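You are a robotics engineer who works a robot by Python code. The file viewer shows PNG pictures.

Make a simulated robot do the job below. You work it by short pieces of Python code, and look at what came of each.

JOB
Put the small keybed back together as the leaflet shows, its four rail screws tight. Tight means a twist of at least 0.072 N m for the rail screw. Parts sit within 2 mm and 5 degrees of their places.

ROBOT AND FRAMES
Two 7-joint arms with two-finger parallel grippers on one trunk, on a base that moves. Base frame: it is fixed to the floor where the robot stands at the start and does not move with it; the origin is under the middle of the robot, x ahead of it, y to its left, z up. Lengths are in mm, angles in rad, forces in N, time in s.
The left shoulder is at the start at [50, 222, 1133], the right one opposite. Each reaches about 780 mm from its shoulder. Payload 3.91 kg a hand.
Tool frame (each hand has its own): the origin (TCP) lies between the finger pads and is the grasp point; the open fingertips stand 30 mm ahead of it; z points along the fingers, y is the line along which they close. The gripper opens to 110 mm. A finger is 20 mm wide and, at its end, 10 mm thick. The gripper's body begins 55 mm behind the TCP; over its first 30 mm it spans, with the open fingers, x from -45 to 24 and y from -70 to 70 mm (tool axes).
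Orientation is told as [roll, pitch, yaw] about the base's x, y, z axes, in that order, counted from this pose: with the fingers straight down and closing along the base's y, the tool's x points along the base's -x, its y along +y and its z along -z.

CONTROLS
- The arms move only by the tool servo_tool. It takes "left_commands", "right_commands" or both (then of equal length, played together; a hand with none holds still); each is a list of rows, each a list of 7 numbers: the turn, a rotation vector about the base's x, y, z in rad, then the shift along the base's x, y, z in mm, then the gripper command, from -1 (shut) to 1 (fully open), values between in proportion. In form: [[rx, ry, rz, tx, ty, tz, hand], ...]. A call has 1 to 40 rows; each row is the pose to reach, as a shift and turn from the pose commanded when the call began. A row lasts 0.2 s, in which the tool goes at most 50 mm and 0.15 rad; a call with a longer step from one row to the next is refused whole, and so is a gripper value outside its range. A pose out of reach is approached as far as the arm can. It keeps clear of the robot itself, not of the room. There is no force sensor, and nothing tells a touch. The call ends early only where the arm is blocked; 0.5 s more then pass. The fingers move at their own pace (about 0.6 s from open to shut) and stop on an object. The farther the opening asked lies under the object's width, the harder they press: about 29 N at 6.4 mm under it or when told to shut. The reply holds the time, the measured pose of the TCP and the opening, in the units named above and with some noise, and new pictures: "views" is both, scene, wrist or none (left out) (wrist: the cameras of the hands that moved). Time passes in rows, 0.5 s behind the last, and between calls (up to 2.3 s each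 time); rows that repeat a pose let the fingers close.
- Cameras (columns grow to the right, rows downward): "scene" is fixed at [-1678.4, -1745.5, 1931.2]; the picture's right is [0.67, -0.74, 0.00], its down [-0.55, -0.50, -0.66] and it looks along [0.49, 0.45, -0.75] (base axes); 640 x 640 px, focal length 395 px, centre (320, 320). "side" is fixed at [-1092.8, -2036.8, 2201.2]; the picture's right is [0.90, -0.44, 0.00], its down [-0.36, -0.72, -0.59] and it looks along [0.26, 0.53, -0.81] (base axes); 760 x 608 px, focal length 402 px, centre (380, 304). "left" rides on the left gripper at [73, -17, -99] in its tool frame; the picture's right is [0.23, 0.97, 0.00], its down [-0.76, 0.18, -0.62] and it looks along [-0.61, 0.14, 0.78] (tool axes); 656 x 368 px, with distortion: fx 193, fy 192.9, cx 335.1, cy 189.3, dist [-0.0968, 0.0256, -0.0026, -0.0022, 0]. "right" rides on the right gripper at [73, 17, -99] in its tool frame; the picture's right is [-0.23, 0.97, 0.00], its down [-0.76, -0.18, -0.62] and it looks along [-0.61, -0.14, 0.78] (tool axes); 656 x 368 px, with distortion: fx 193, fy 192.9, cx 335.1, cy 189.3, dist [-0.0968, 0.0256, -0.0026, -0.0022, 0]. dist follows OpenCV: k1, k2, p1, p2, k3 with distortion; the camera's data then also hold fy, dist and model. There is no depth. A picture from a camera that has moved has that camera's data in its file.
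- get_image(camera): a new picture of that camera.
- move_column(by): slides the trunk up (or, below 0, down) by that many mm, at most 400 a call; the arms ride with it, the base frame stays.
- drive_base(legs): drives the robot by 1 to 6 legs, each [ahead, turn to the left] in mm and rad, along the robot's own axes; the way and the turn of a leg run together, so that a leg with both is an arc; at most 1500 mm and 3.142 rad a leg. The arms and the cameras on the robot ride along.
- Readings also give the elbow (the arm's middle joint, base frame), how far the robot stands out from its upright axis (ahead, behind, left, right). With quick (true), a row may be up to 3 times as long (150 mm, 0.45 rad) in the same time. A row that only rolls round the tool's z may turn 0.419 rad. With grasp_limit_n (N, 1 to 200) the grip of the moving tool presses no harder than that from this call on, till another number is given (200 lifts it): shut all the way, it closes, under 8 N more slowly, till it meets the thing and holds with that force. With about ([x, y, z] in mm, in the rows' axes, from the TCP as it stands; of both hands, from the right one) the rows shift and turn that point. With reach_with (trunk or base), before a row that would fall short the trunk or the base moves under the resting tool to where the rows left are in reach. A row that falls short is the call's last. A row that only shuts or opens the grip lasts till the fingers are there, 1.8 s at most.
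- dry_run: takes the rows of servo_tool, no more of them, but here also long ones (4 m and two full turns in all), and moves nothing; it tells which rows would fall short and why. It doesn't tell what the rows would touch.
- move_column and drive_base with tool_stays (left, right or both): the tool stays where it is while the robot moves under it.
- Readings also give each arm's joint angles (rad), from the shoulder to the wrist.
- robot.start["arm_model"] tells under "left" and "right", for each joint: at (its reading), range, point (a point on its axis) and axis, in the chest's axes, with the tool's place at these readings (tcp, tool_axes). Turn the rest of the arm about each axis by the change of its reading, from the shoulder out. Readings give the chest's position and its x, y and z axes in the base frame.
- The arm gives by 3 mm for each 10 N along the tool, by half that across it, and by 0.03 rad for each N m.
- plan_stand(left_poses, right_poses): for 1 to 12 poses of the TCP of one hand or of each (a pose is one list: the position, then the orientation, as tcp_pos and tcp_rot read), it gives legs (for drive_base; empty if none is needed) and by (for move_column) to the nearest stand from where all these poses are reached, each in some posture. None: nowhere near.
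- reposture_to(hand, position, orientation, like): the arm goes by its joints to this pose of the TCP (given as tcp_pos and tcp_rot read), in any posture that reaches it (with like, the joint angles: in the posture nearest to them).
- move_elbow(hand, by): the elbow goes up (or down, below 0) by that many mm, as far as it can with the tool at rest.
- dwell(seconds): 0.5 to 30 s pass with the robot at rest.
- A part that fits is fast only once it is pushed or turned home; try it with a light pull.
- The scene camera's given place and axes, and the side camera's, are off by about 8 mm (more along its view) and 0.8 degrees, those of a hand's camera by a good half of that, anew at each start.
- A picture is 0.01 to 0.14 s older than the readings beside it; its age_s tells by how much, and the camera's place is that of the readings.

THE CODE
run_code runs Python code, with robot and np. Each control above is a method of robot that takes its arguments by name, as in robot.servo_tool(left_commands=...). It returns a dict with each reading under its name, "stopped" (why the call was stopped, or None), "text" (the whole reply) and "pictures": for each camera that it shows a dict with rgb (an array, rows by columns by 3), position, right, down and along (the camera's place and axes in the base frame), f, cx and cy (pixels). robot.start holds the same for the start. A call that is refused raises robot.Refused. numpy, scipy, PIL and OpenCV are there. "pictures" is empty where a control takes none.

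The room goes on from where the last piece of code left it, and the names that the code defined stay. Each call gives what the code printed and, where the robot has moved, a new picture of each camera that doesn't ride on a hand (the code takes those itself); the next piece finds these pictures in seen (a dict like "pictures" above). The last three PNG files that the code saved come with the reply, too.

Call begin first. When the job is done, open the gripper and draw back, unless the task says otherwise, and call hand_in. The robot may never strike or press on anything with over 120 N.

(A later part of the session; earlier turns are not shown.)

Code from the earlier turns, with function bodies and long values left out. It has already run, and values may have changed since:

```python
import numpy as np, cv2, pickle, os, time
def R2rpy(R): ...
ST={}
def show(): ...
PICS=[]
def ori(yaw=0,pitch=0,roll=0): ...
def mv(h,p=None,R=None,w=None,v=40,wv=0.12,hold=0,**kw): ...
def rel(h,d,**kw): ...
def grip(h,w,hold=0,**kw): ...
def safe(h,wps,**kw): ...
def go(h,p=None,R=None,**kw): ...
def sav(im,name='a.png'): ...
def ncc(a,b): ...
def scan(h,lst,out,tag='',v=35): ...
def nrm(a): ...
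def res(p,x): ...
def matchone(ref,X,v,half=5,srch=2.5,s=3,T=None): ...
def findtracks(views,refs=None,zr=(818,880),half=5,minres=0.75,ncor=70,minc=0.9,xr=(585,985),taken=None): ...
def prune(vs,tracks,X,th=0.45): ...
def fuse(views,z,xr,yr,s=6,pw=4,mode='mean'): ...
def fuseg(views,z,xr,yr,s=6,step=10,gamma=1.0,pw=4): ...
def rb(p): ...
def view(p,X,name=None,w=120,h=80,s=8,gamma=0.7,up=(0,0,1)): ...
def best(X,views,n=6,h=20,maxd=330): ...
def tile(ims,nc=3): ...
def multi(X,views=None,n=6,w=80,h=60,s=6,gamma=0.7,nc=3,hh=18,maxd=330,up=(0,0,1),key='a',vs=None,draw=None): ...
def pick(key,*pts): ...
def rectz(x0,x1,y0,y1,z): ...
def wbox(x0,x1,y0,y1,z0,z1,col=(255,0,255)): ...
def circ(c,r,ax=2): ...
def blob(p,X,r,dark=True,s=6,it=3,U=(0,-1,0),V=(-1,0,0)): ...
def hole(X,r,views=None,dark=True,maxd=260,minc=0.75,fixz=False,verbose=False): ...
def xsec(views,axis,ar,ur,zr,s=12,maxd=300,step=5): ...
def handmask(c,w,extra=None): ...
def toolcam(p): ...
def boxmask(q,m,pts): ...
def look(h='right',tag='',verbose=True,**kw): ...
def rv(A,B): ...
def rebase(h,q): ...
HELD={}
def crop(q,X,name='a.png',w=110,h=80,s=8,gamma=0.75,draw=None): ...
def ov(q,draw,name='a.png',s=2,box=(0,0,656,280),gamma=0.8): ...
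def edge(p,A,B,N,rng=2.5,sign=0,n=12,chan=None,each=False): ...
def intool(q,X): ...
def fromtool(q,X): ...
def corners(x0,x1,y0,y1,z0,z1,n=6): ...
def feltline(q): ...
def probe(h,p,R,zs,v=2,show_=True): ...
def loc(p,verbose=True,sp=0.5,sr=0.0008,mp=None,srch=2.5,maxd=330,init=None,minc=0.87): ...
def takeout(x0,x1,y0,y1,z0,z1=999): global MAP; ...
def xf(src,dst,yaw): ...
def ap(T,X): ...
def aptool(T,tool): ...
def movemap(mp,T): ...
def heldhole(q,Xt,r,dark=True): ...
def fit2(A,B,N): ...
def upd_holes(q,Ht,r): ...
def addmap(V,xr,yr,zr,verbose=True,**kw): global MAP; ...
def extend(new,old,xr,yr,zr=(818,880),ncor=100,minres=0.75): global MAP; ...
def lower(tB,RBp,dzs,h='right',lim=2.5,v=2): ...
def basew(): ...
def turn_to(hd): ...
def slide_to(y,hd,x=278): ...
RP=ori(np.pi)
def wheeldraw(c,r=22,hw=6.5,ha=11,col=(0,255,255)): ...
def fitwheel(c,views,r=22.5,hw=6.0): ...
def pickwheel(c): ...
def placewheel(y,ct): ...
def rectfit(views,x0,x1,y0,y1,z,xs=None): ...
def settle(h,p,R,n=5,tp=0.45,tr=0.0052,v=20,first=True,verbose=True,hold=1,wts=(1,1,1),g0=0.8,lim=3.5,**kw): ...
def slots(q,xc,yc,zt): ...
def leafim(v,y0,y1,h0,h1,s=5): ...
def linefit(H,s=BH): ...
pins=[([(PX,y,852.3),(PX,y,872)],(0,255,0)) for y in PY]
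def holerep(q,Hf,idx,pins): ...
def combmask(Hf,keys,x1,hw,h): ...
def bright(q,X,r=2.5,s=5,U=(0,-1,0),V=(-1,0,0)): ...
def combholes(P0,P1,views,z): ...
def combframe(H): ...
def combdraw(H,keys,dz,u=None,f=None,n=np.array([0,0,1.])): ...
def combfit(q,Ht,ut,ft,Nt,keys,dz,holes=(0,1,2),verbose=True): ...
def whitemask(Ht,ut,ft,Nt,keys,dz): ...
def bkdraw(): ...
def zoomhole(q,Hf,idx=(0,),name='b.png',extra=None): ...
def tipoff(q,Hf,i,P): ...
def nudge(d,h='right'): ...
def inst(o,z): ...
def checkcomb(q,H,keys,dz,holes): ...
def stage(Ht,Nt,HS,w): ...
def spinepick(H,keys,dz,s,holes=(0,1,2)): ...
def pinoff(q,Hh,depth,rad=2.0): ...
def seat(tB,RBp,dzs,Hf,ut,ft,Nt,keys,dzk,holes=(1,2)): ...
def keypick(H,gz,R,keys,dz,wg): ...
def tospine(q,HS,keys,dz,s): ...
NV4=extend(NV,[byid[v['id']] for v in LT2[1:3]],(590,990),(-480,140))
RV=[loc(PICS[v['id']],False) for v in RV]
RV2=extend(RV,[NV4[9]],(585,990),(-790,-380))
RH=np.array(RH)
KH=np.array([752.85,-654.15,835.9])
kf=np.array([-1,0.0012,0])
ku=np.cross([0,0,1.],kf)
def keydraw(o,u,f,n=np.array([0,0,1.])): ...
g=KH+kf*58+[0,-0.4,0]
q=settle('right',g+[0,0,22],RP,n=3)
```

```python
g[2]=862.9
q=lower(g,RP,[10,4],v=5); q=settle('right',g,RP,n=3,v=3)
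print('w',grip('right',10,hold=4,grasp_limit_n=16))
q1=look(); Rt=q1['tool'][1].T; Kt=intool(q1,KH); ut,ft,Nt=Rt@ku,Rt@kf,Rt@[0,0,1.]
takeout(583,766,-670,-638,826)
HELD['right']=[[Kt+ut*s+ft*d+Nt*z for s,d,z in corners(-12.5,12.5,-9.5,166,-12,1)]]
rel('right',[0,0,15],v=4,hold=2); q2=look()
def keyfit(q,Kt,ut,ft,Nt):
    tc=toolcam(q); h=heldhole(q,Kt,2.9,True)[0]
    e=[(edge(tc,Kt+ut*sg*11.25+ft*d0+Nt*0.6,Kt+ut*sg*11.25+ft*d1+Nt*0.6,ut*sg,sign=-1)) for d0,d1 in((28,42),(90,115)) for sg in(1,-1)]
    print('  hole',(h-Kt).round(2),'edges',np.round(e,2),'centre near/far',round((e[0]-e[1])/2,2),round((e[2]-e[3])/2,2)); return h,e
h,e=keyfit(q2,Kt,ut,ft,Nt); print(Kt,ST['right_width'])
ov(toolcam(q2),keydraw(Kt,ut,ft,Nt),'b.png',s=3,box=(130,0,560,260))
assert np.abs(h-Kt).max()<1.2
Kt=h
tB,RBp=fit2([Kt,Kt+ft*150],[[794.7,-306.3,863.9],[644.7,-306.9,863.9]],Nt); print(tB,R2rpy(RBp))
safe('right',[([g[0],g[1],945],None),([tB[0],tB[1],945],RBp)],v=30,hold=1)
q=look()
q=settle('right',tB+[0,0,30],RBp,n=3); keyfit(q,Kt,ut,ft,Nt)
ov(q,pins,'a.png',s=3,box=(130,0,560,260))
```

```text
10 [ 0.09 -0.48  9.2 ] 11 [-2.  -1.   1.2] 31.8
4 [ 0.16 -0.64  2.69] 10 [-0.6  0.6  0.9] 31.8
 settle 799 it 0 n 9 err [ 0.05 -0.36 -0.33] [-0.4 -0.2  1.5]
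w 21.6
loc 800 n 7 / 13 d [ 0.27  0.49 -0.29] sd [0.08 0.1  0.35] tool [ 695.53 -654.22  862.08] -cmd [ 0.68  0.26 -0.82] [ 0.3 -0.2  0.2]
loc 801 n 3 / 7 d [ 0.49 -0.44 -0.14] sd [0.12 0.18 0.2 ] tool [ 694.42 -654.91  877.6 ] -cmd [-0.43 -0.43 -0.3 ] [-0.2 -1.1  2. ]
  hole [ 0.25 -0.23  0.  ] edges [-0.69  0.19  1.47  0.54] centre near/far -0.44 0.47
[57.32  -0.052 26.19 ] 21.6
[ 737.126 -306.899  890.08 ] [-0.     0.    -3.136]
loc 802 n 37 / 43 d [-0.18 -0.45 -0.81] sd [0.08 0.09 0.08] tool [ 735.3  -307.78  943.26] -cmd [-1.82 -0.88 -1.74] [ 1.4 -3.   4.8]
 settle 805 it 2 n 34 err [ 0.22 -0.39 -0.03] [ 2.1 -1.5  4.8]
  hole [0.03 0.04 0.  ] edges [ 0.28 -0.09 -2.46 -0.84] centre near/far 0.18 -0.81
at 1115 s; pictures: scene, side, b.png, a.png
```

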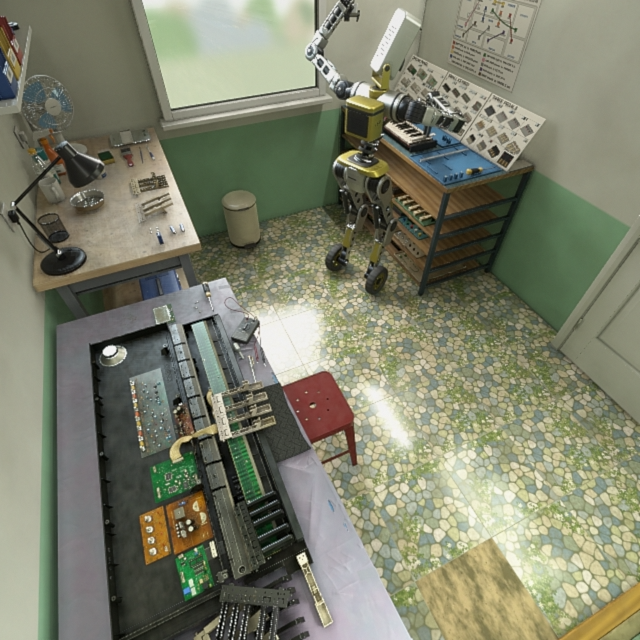

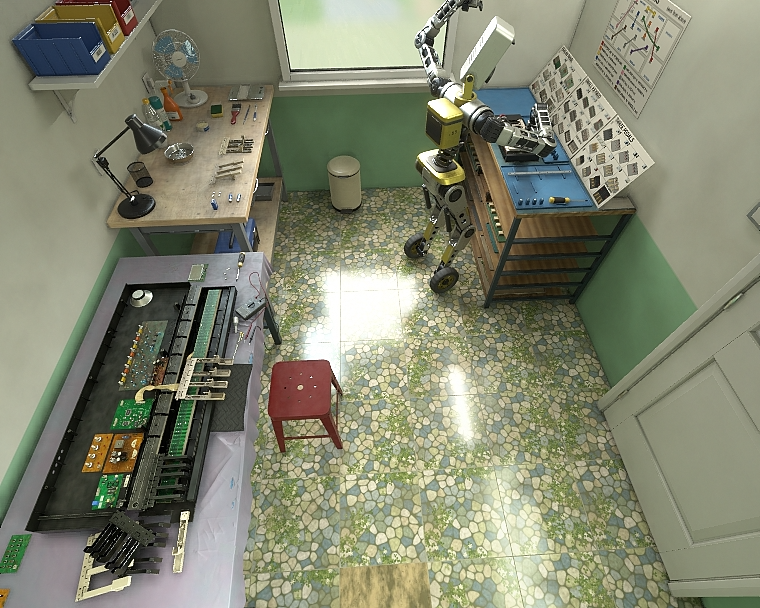

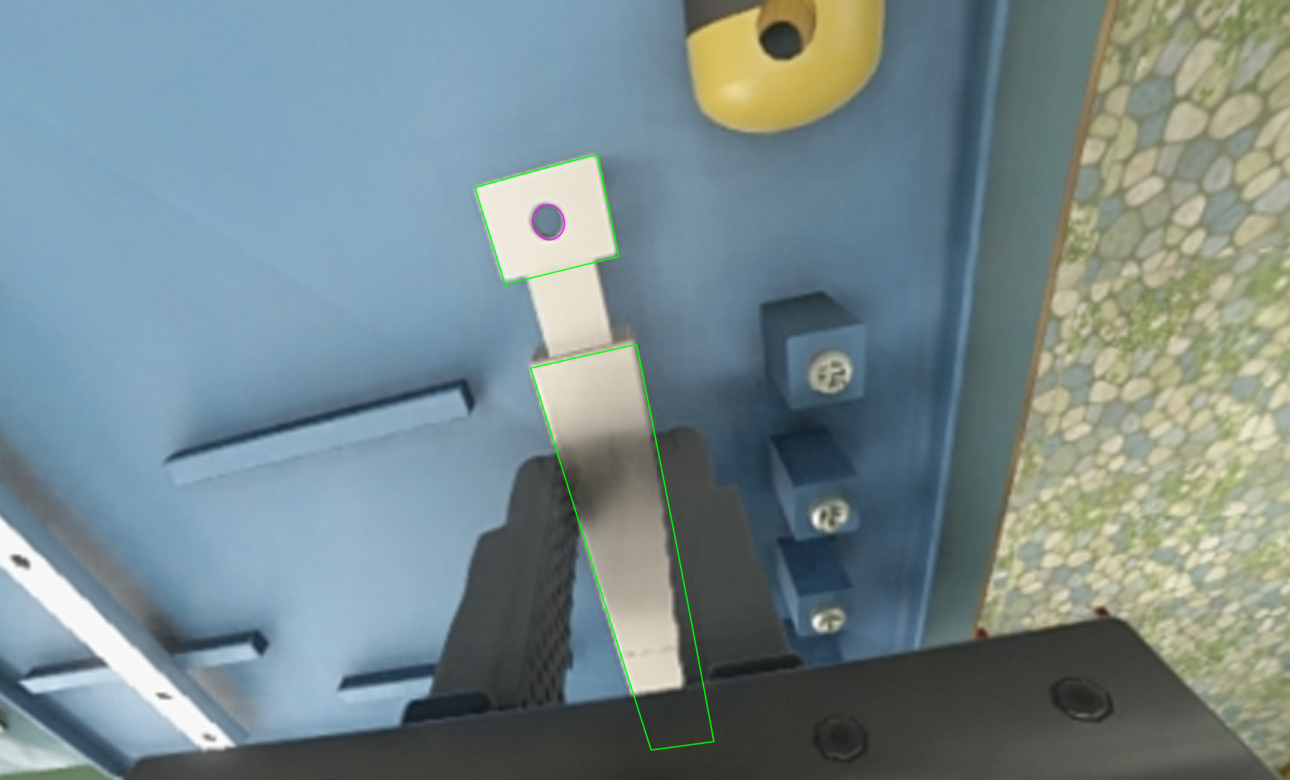

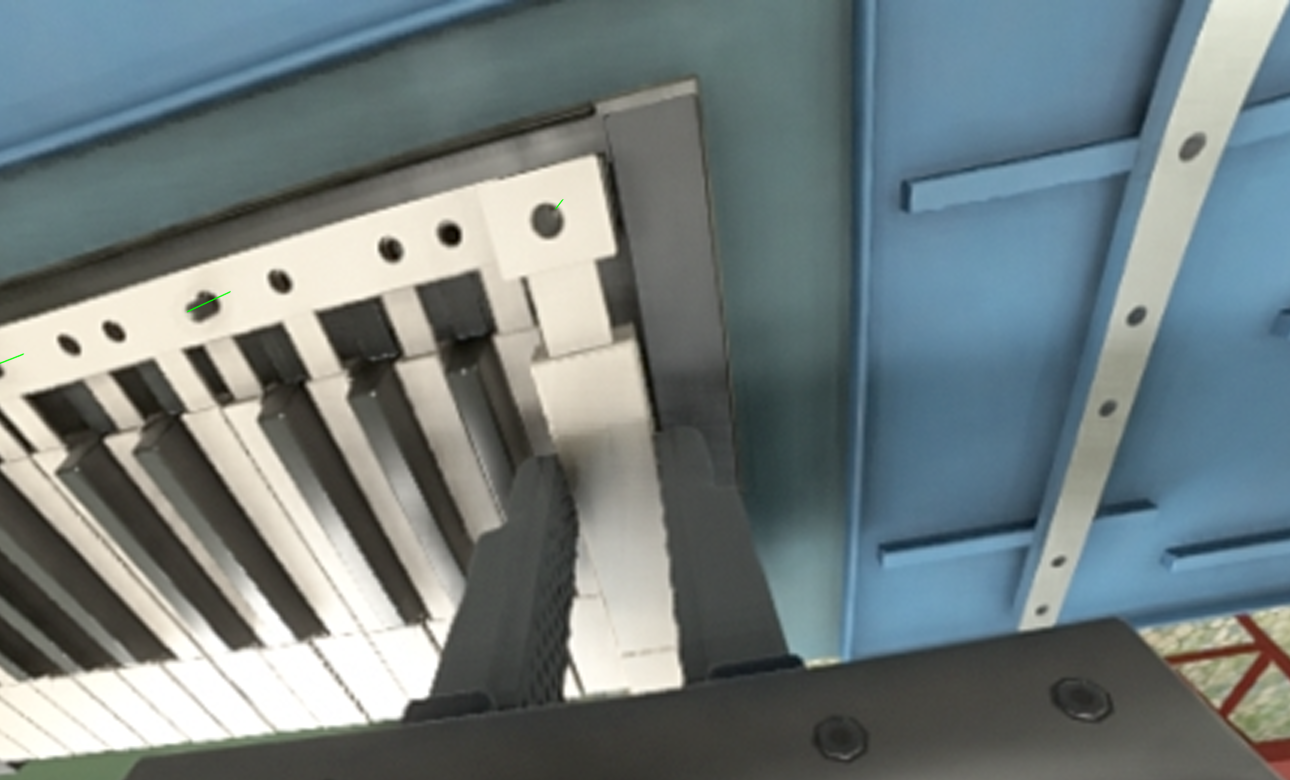

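```python
def keyrep(q):
    W=fromtool(q,np.array([Kt,Kt+ft*165])); print('   hole',W[0].round(2),'front',W[1].round(2))
q=settle('right',tB+[0,0,20],RBp,n=4,tr=0.003); keyrep(q)
q=settle('right',tB+[0,0,15],RBp,n=3,tr=0.005,v=3); keyrep(q)
zoomhole(q,[Kt],(0,)); ov(q,[],'a.png',s=4,box=(220,30,460,260))
print(rectfit(NV4,629.5,680,-294.5,-271.5,864.4)['y0'],rectfit(NV4,620,810,-339.4,-319.9,864.1))
```

```text
settle 809 it 3 n 32 err [ 0.13  0.31 -0.08] [ 1.2 -2.7  5.7]
   hole [ 794.9  -305.63  883.97] front [ 629.91 -307.23  883.53]
 settle 812 it 2 n 33 err [-0.75 -0.16  0.13] [ 5.3  6.2 -4. ]
   hole [ 793.79 -306.55  878.67] front [ 628.79 -306.55  879.7 ]
[(644, -294.76), (644, -295.35), (644, -295.58), (644, -295.43), (644, -294.73), (644, -294.15), (644, -294.4), (644, -294.44), (665, -294.59), (665, -295.21), (665, -295.54), (665, -294.69), (665, -294.12), (665, -294.39), (665, -294.41)] {'x0': [619.46, 618.97, 619.69, 619.61, 619.43], 'x1': [809.13, 809.81, 808.83, 809.98, 809.18], 'y0': [(635, -339.62), (635, -339.36), (635, -339.24), (635, -339.55), (795, -339.54), (795, -339.65), (795, -339.03), (795, -338.73), (795, -339.86)], 'y1': [(635, -319.31), (635, -319.05), (635, -319.47), (635, -319.78), (635, -318.45), (635, -319.08), (795, -319.5), (795, -319.57), (795, -320.43), (795, -319.69), (795, -319.81)]}
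at 1119 s; pictures: scene, side, b.png, a.png
```

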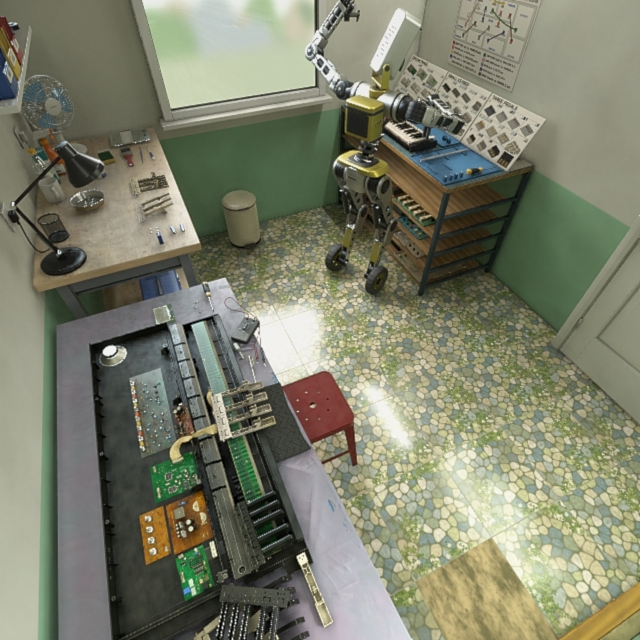

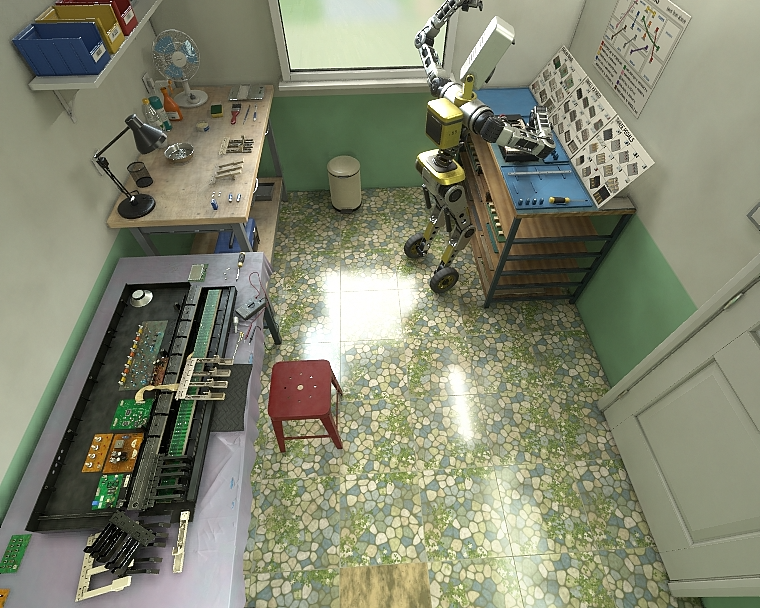

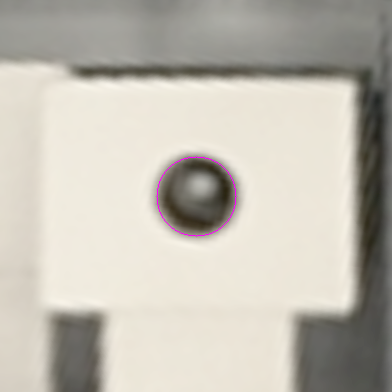

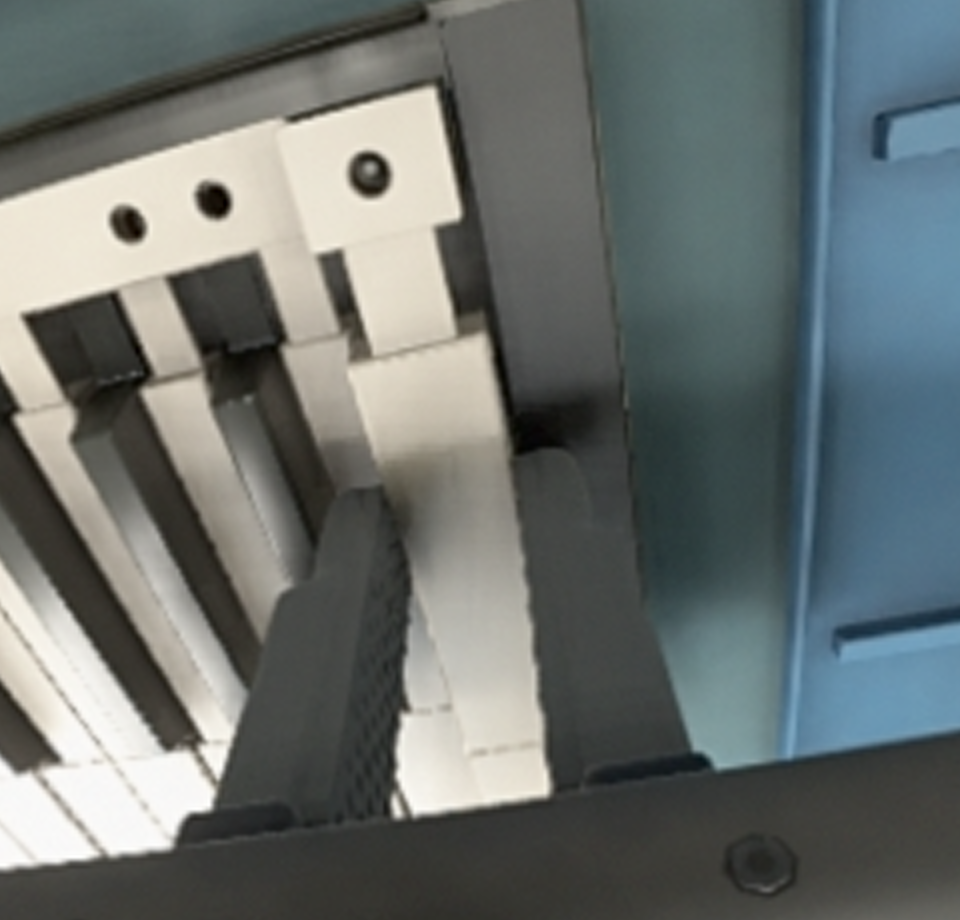

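```python
for dz in (12,10,8,6,4.6):
    q=lower(tB,RBp,[dz]); keyrep(q); print('    in hand',(heldhole(q,Kt+[0,0,0],2.9,True)[0]-Kt).round(2))
ov(q,[],'a.png',s=4,box=(220,30,460,260))
```

```text
12 [-0.07 -0.22 12.35] 33 [ 4.6  5.9 -4.2] 21.6
   hole [ 794.48 -306.64  875.91] front [ 629.48 -306.6   876.89]
    in hand [0.02 0.01 0.  ]
10 [-0.18 -0.25 10.19] 30 [ 4.5  6.1 -3.7] 21.6
   hole [ 794.37 -306.64  873.74] front [ 629.37 -306.69  874.74]
    in hand [ 0.01 -0.    0.  ]
8 [-0.15 -0.18  8.6 ] 28 [ 4.1  5.6 -3.7] 21.6
   hole [ 794.41 -306.58  872.18] front [ 629.41 -306.63  873.09]
    in hand [0. 0. 0.]
6 [-0.95 -0.48  6.48] 27 [ 6.3  4.6 -0.5] 21.6
   hole [ 793.63 -306.65  870.12] front [ 628.63 -307.22  870.87]
    in hand [-0.01 -0.03  0.  ]
4.6 [-0.94 -0.35  4.61] 25 [ 6.   5.  -2.1] 21.6
   hole [ 793.63 -306.62  868.22] front [ 628.63 -306.93  869.05]
    in hand [-0.02 -0.1   0.  ]
at 1122 s; pictures: scene, side, a.png
```

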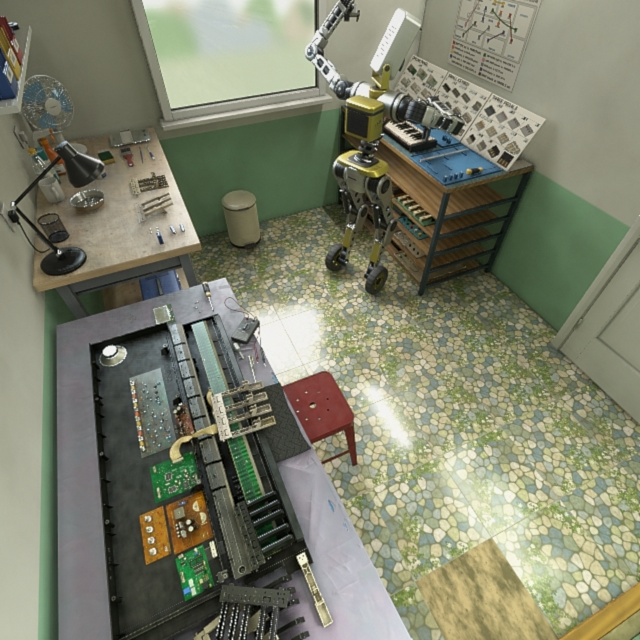

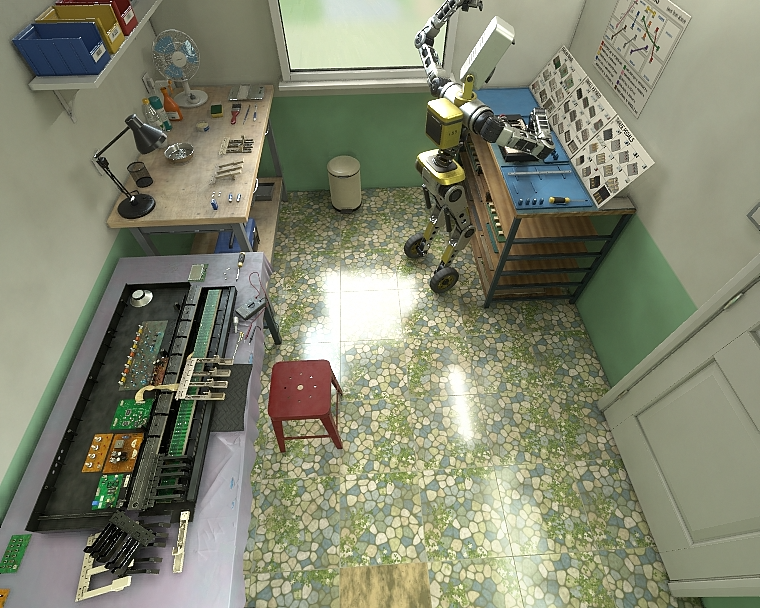

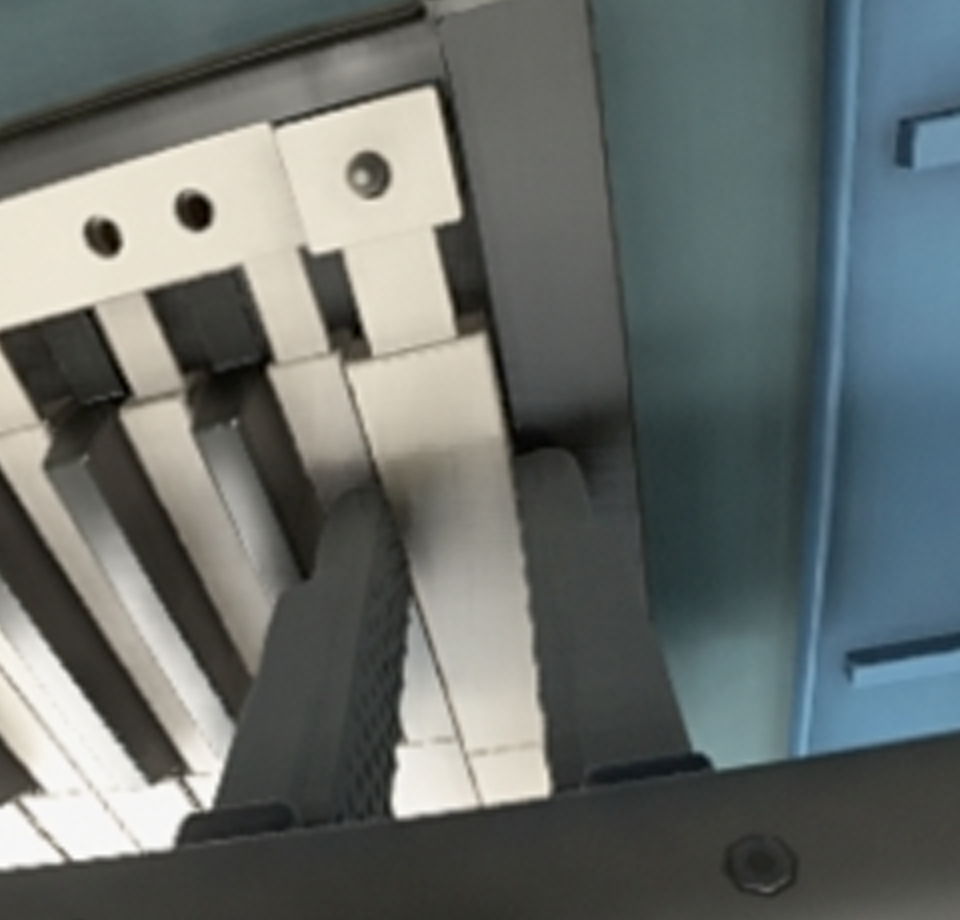

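```python
grip('right',26,hold=3); HELD['right']=None
mv('right',tB+[0,0,22],RBp,v=6); mv('right',tB+[0,0,45],RBp,v=20,hold=1)
takeout(625,806,-319,-295,0)
grip('right',108)
NV=[]
scan('right',[([735,-300,930],RP),([690,-260,935],RP),([660,-340,935],RP),([740,-370,935],RP),([745,-230,935],RP)],NV,'keys')
NV=[loc(PICS[v['id']],False) for v in NV]; print([v['nloc'] for v in NV])
sav(fuseg(NV,864.3,(600,830),(-350,-200),s=4.5,step=20,gamma=1.0),'a.png')
sav(xsec(NV,0,(635,675),(-345,-240),(850,878),s=12,step=5),'b.png')
sav(xsec(NV,0,(788,802),(-345,-270),(850,878),s=12,step=5),'c.png')
print(rectfit(NV,629.5,769.5,-318,-295.5,864.4))
```

```text
[25, 10, 8, 19, 28]
views [818, 819, 820, 821, 822] [ 0.15 -0.09  0.37  0.52 -0.28]
views [818, 821, 822] [ 0.06  0.45 -0.36]
{'x0': [629.49, 629.21], 'x1': [768.72, 768.8, 768.88], 'y0': [(644, -318.94), (644, -319.04), (644, -318.87), (754, -317.99), (754, -318.38), (754, -317.87), (754, -318.32)], 'y1': [(644, -296.47), (644, -294.16), (644, -296.71), (644, -296.39), (644, -294.17), (754, -295.83), (754, -294.24), (754, -295.76), (754, -296.07)]}
at 1131 s; pictures: scene, side, a.png, b.png, c.png
```

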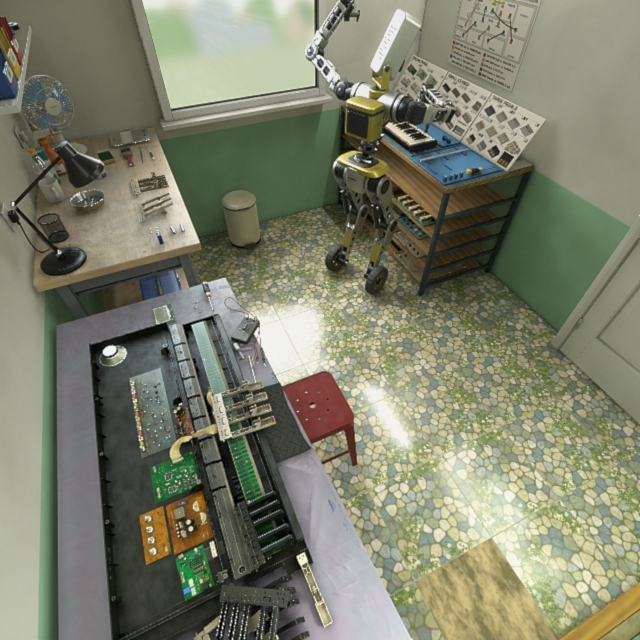

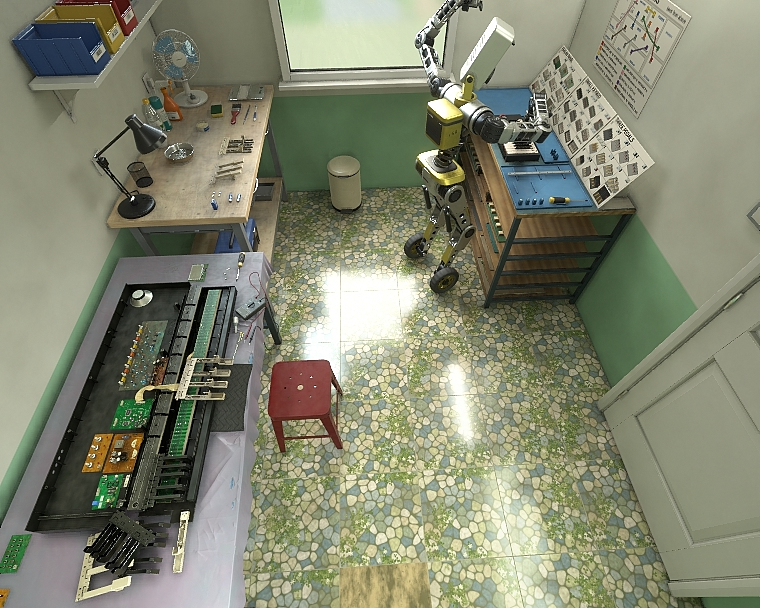

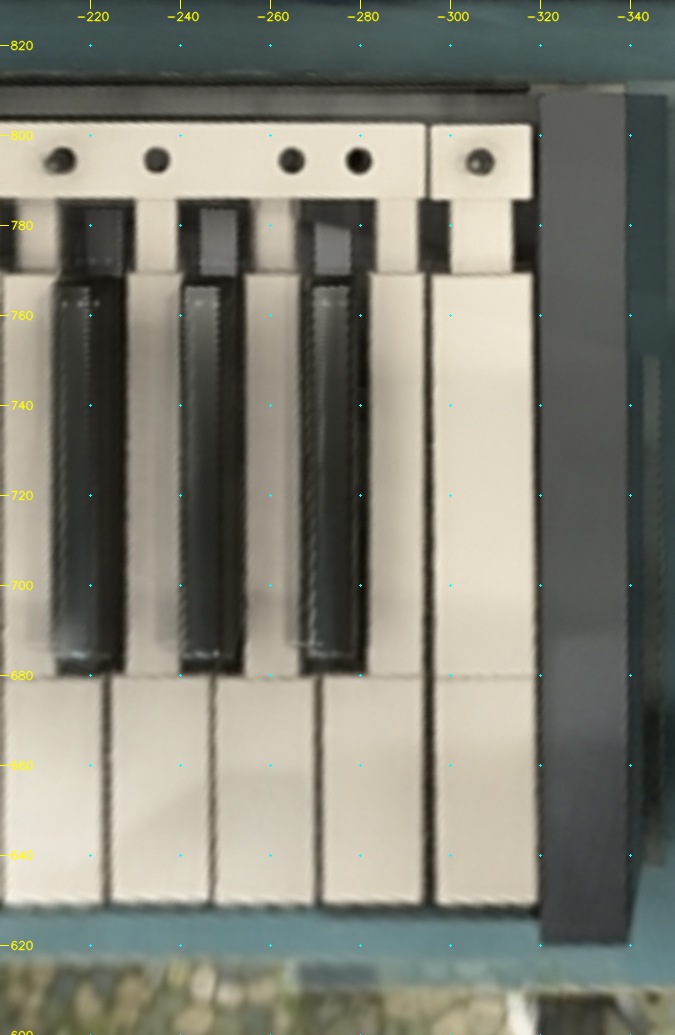

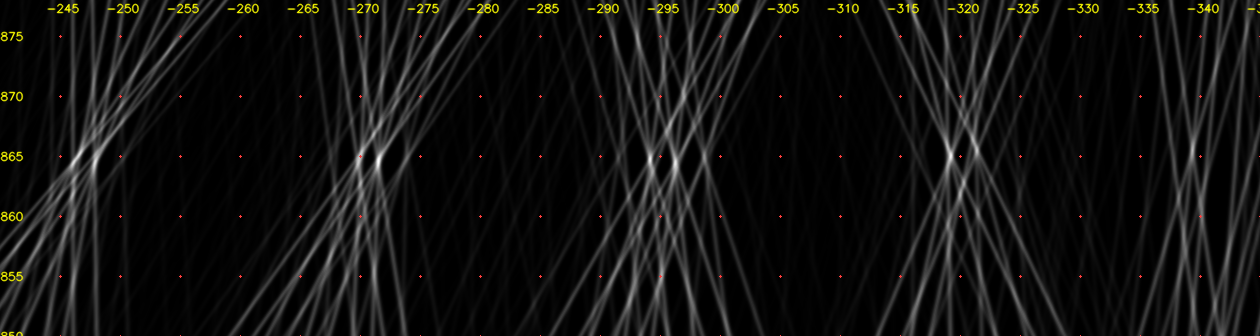

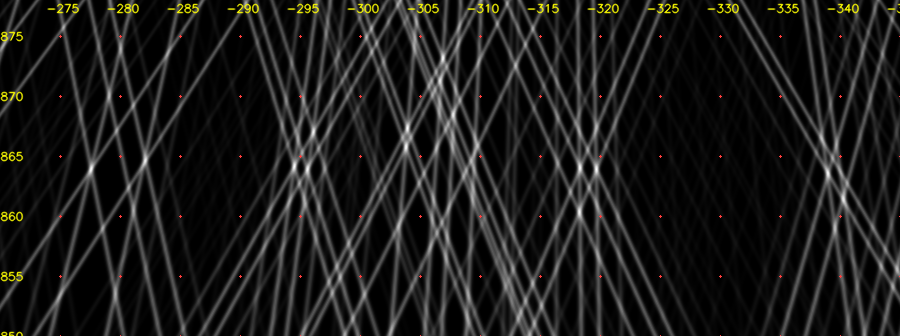

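```python
p=np.array([655,-307.7-35-0.4,894.5])
safe('right',[([p[0],p[1],935],RP)],w=60,v=30,hold=3)
q=settle('right',p+[0,0,8],RP,n=3)
for dz in (3,1,0,-1):
    q=lower(p,RP,[dz]); z=q['tool'][0][2]-30
    if z<863.9: break
print('tip z',z); y0=q['tool'][0][1]
for k in range(3):
    rel('right',[0,0.7,0],v=1,hold=1); q=look(verbose=False); d=q['tool'][0][1]-y0; print(round(d,2),q['tool'][0].round(2),q['nloc'])
    if d>0.7: break
rel('right',[0,0,12],v=4); rel('right',[0,0,30],v=20,w=108,hold=2)
NV=[]
scan('right',[([660,-340,935],RP),([690,-290,935],RP),([735,-300,930],RP)],NV,'keys')
NV=[loc(PICS[v['id']],False) for v in NV]; print([v['nloc'] for v in NV])
sav(fuseg(NV,864.3,(600,830),(-350,-200),s=4.5,step=20,gamma=1.0),'a.png')
print(rectfit(NV,629.5,769.5,-317.8,-295.3,864.4))
```

```text
settle 824 it 1 n 7 err [-0.13  0.17  0.1 ] [-5.6  1.5  4.6]
3 [0.02 0.37 2.81] 6 [-6.3  2.   4.8] 60.4
1 [-0.52  0.72  1.24] 8 [-6.5  1.9  3.9] 60.4
0 [-0.81  0.68  0.29] 7 [-5.1  2.   4.5] 60.4
-1 [-0.81  0.66  0.3 ] 7 [-4.9  2.   4.6] 60.4
tip z 864.7962948342177
-0.01 [ 654.22 -342.45  894.8 ] 7
0.74 [ 654.61 -341.71  894.76] 6
[6, 11, 19]
{'x0': [629.64, 629.89, 629.26], 'x1': [769.0, 769.14], 'y0': [(644, -318.26), (644, -318.22), (644, -318.26), (754, -317.39), (754, -317.25)], 'y1': [(644, -295.93), (644, -295.95), (644, -295.91), (754, -295.34), (754, -295.14)]}
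at 1143 s; pictures: scene, side, a.png
```

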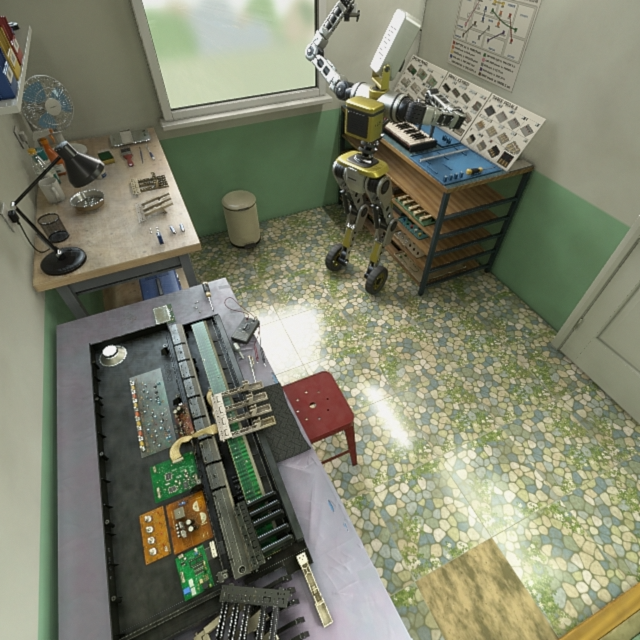

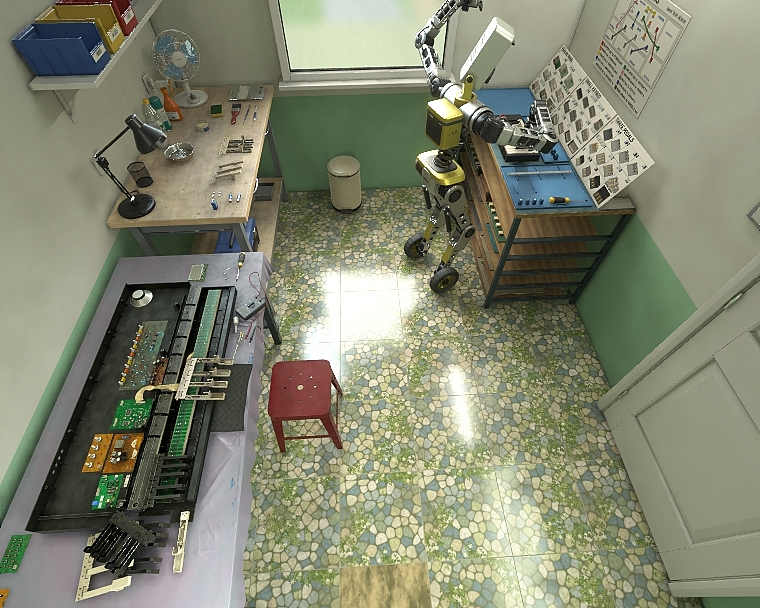

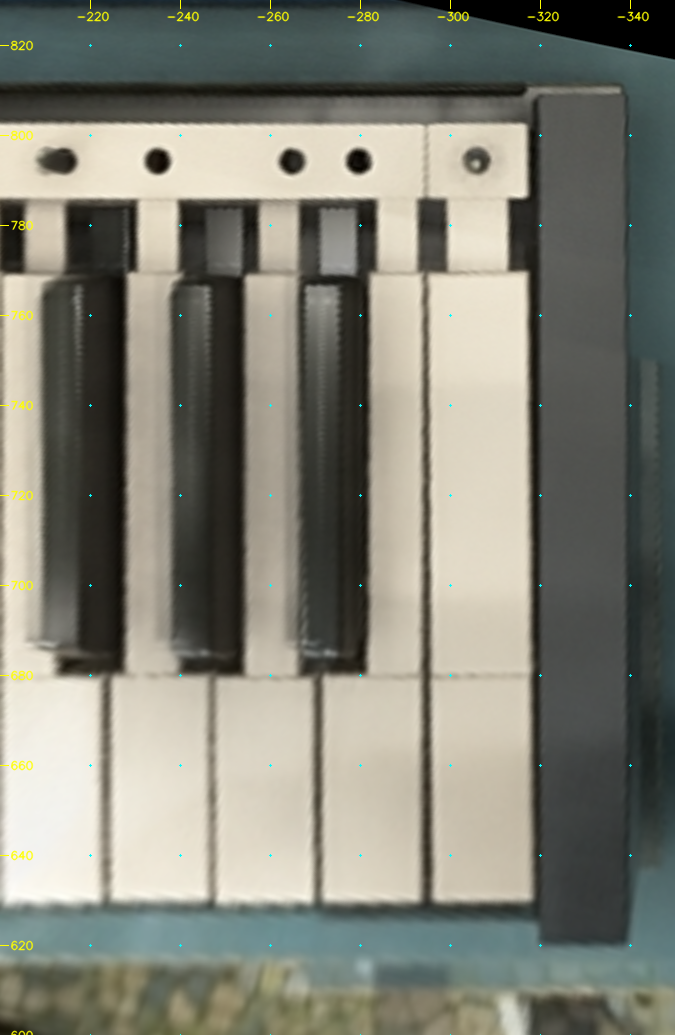

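```python
go('right',[720,-480,985],RP,w=32)
turn_to(0.9); print(basew())
RS=np.array([0,27,93,123,165,207,237,303,330.])
A=np.c_[np.ones(9),RS]; cR=np.linalg.lstsq(A,RH,rcond=None)[0]; print(cR); RHf=A@cR; RHf[:,2]=840.1
def raildraw(H,n=np.array([0,0,1.])):
    u=(H[-1]-H[0]); u/=np.linalg.norm(u); f=np.cross(u,n); o=H[0]
    ss=np.linspace(-11.5,341.5,30)
    return [([o+u*s+f*8.5 for s in ss]+[o+u*s-f*8.5 for s in ss[::-1]]+[o-u*11.5+f*8.5],(0,255,0))]+[(np.array([h+2.7*(np.cos(t)*u+np.sin(t)*f) for t in np.linspace(0,6.3,24)]),(255,0,255)) for h in H]
g=RHf[4]+[0,-0.4,23.6]
safe('right',[([g[0],g[1],930],RP)],v=30,hold=1); q=look(); rebase('right',q)
q=settle('right',g+[0,0,22],RP,n=3); show()
ov(q,raildraw(RHf),'a.png',s=3,box=(130,0,560,260))
```

```text
(np.float64(272.9431896499047), np.float64(-422.7198897896055), np.float64(0.9039457671421534))
[[ 940.17  -467.496  839.81 ]
 [  -1.      -0.       0.002]]
loc 834 n 13 / 25 d [-0.26  0.23 -0.58] sd [0.1  0.11 0.11] tool [ 774.73 -467.01  930.65] -cmd [-0.46  0.89  0.65] [0.7 2.7 3.7]
 settle 837 it 2 n 10 err [ 0.67  0.39 -0.25] [ 0.4  4.4 -3.5]
left W pos [ 108.6  141.7 1427.1] rpy [ 0.004  0.998 -1.535] w 109.8 q [2.796, 1.199, -1.703, 1.688, -1.965, 1.983, 0.759] elb [ -57.  -42. 1298.]
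right W pos [ 776.8 -468.3  885.6] rpy [-0.002 -0.004  3.139] w 32.1 q [0.852, 1.721, -1.307, 2.122, -1.724, 1.136, 1.356] elb [ 700. -716. 1201.]
t 1150.7 base [83.0, -495.8, 0.499] chestW [ 272.7 -422.6 1179.5] out [408.0, 293.0, 554.0, 579.0] trunk [-421.0, 62.0]
at 1151 s; pictures: scene, side, a.png
```

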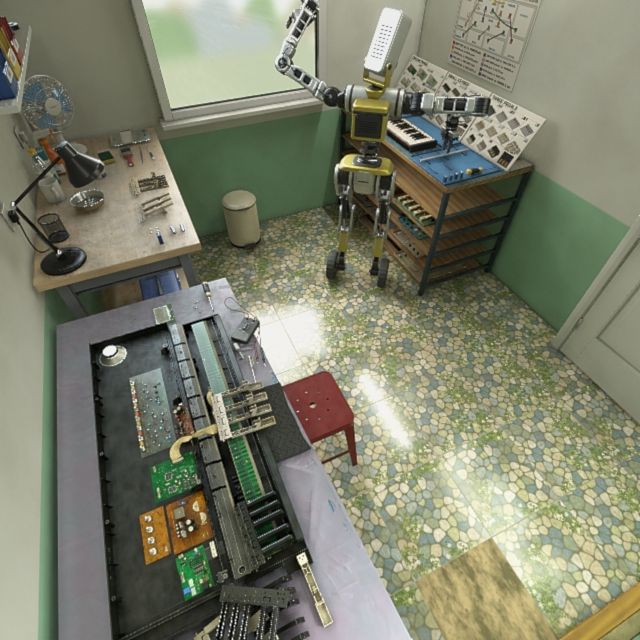

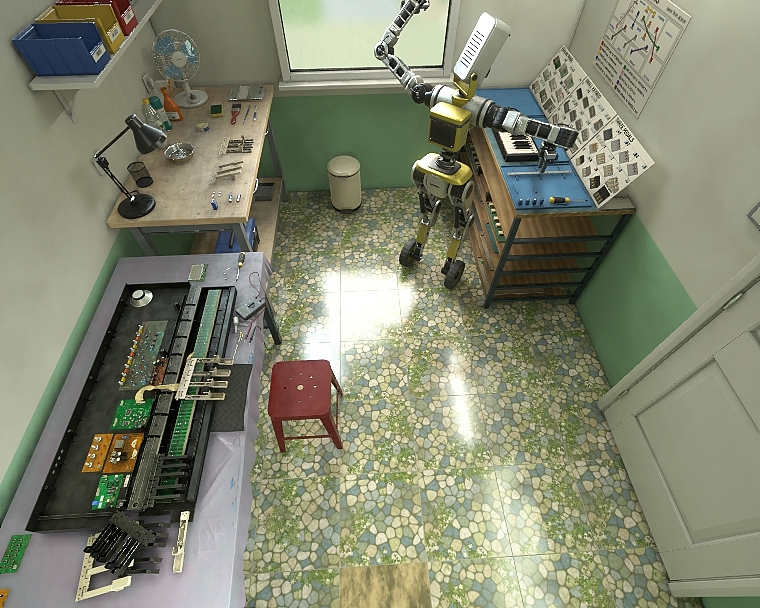

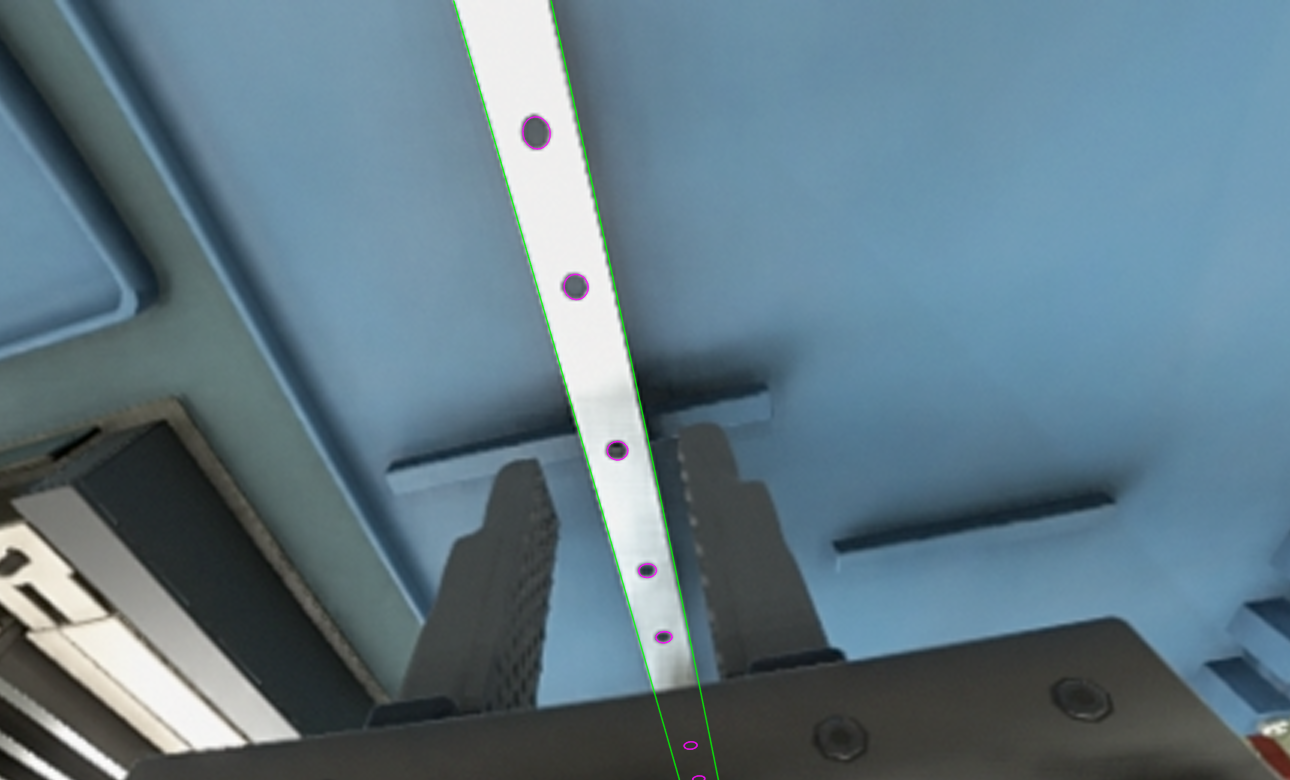

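```python
q=lower(g,RP,[10,4],v=5); q=settle('right',g,RP,n=3,v=3)
print('w',grip('right',0,hold=4,grasp_limit_n=32))
q1=look(); Rt=q1['tool'][1].T; Ht=intool(q1,RHf); Nt=Rt@[0,0,1.]
takeout(594,955,-480,-455,833.5)
HELD['right']=[corners(-60,100,-10,9,22,33,n=12),corners(-180,-50,-10,9,22,33,n=8)]
def railfit(q,Ht,verbose=True):
    Hm=np.array([heldhole(q,Ht[i],2.65,True)[0] for i in (2,3,4)]); tc=toolcam(q); u=(Ht[-1]-Ht[0])/330; f=np.cross(u,Nt)
    e=[edge(tc,Ht[0]+u*s0+f*8.5*sg,Ht[0]+u*s1+f*8.5*sg,f*sg,sign=-1) for s0,s1,sg in((80,110,1),(80,110,-1),(120,145,1),(120,145,-1),(200,260,1),(200,260,-1))]
    if verbose: print('  holes',(Hm-Ht[2:5])[:,:2].round(2).tolist(),'edges',np.round(e,2))
    return Hm
print(Ht.round(2)); railfit(q1,Ht)
rel('right',[0,0,15],v=4,hold=2); q2=look(); Hm=railfit(q2,Ht)
ov(toolcam(q2),raildraw(Ht,Nt),'a.png',s=3,box=(130,0,560,260)); print(ST['right_width'])
```

```text
10 [-0.21  0.03  9.52] 7 [ 0.2  3.8 -2.7] 32.1
4 [0.12 1.39 4.21] 7 [ 0.5  3.8 -2.6] 32.1
 settle 841 it 1 n 7 err [ 0.25 -0.07 -0.2 ] [ 0.5  3.7 -2.5]
w 15.2
loc 842 n 4 / 6 d [0.34 0.85 0.69] sd [0.07 0.08 0.25] tool [ 775.42 -467.72  864.05] -cmd [0.23 0.18 0.35] [-3.3 -3.7 -2.1]
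[[ 164.66   -0.65   24.56]
 [ 137.67   -0.59   24.46]
 [  71.67   -0.45   24.22]
 [  41.68   -0.39   24.1 ]
 [  -0.32   -0.3    23.95]
 [ -42.31   -0.21   23.79]
 [ -72.31   -0.14   23.68]
 [-138.3    -0.01   23.43]
 [-165.29    0.05   23.33]]
  holes [[0.19, -0.26], [0.09, -0.23], [-0.09, -0.24]] edges [-0.1  -0.51 -0.03 -0.46 -0.16 -1.15]
loc 843 n 3 / 6 d [ 0.21 -0.24 -0.4 ] sd [0.14 0.26 0.13] tool [ 775.14 -469.61  878.82] -cmd [-0.05 -1.71  0.12] [-3.  -3.6 -2.9]
  holes [[0.21, -0.25], [0.1, -0.22], [-0.1, -0.24]] edges [-0.12 -0.51 -0.04 -0.47 -0.16 -0.71]
15.2
at 1156 s; pictures: scene, side, a.png
```

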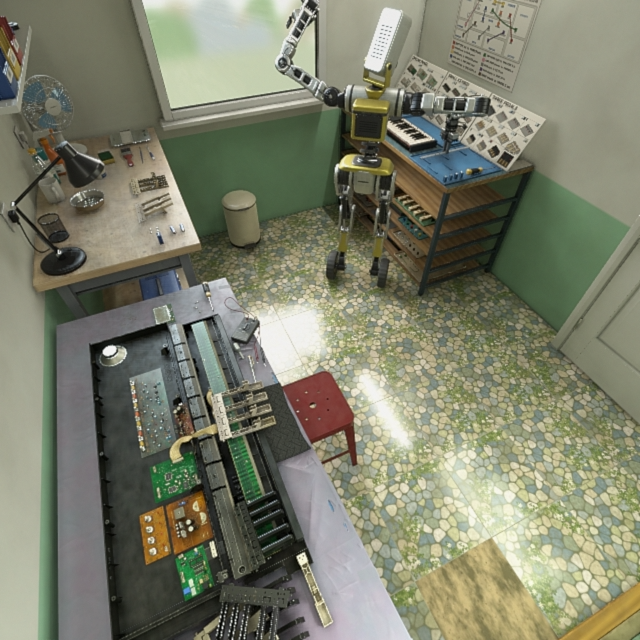

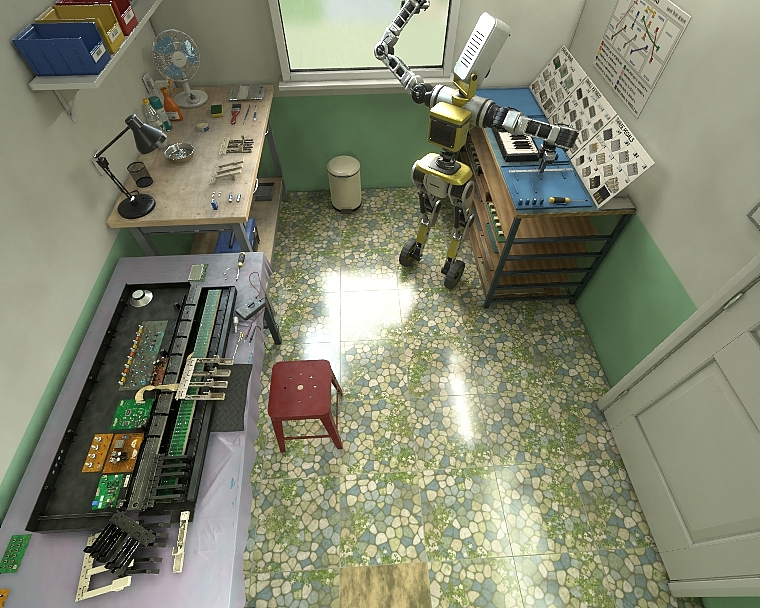

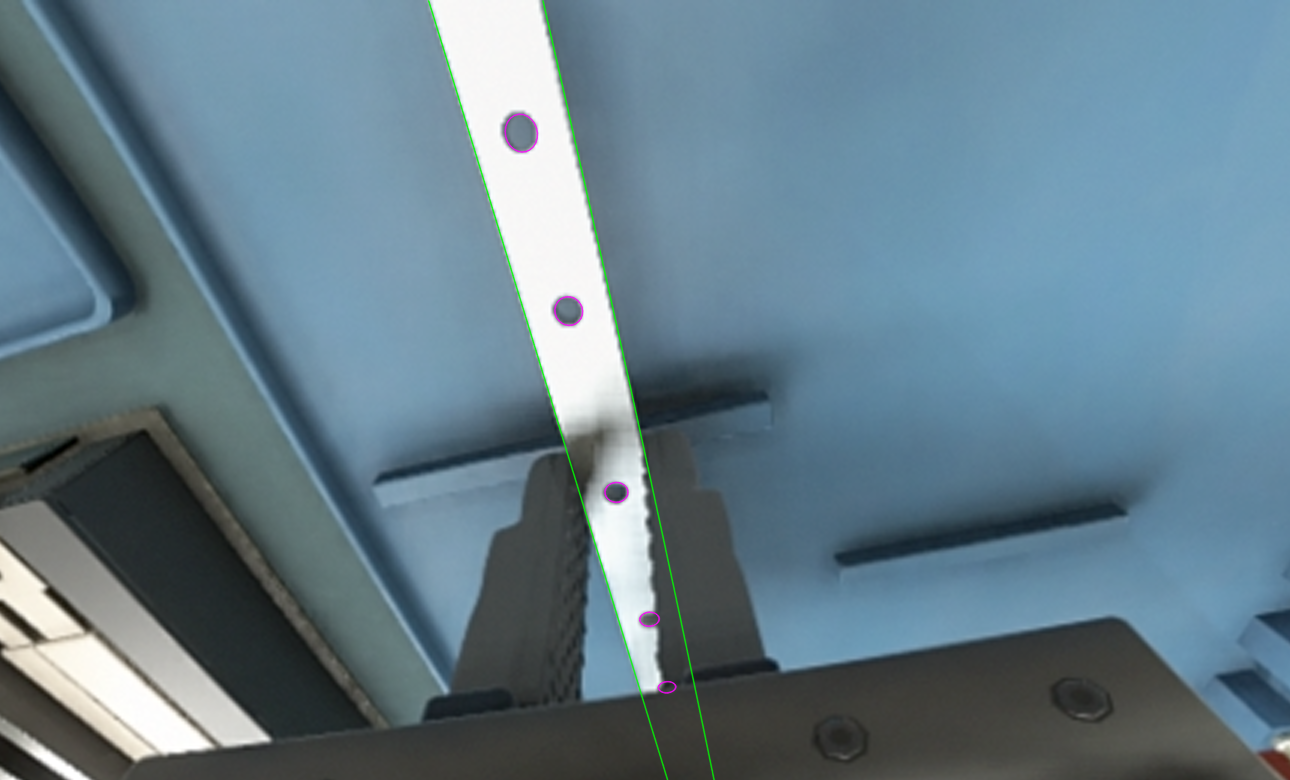

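```python
Hf=Ht+[0.1,-0.24,-0.3]
PINS5=np.array([[794.75,23.8],[794.7,-69.2],[794.7,-141.2],[794.65,-213.2],[794.6,-306.25]])
tB,RBp=fit2(Hf[[0,8]],np.c_[PINS5[[0,4]],[871.8]*2],Nt); print(tB,R2rpy(RBp))
safe('right',[([g[0],g[1],945],None),([790,-330,950],ori(1.3*np.pi)),([tB[0],tB[1],950],RBp)],v=25,wv=0.08,hold=2)
q=look()
def railrep(q): 
    W=fromtool(q,Hf[[0,2,4,6,8]]); print('   holes-pins x',(W[:,0]-PINS5[:,0]).round(2),'y',(W[2,1]-PINS5[2,1]).round(2),'z',W[[0,4],2].round(1))
q=settle('right',tB+[0,0,22],RBp,n=4,tr=0.0045); railrep(q); railfit(q,Hf); show()
ov(q,pins,'a.png',s=2)
```

```text
[ 795.135 -141.099  895.449] [ 0.003  0.004 -1.573]
loc 844 n 12 / 18 d [ 0.14  0.59 -0.2 ] sd [0.19 0.14 0.24] tool [ 796.5  -140.94  948.73] -cmd [ 1.36  0.16 -1.27] [ 0.6  3.3 -1.2]
 settle 848 it 3 n 8 err [-0.13 -0.42  0.49] [ 1.6  3.  -3.6]
   holes-pins x [ 0.39  0.06 -0.23 -0.47 -0.8 ] y -0.4 z [894.5 894. ]
  holes [[0.16, 0.12], [0.1, 0.16], [-0.58, 0.03]] edges [-0.49  1.29 -0.39  1.43 -0.4   1.06]
left W pos [ 108.8  141.8 1427. ] rpy [ 0.004  0.999 -1.535] w 109.8 q [2.796, 1.194, -1.703, 1.681, -1.965, 1.983, 0.756] elb [ -54.  -45. 1297.]
right W pos [ 794.9 -141.3  917.9] rpy [ 0.     0.005 -1.578] w 15.2 q [1.253, 0.62, -1.258, 1.248, -1.854, 1.599, -0.077] elb [ 752. -427. 1104.]
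t 1164.2 base [83.0, -495.8, 0.499] chestW [ 272.9 -423.9 1177.5] out [638.0, 293.0, 553.0, 450.0] trunk [-421.0, 62.0]
at 1164 s; pictures: scene, side, a.png
```

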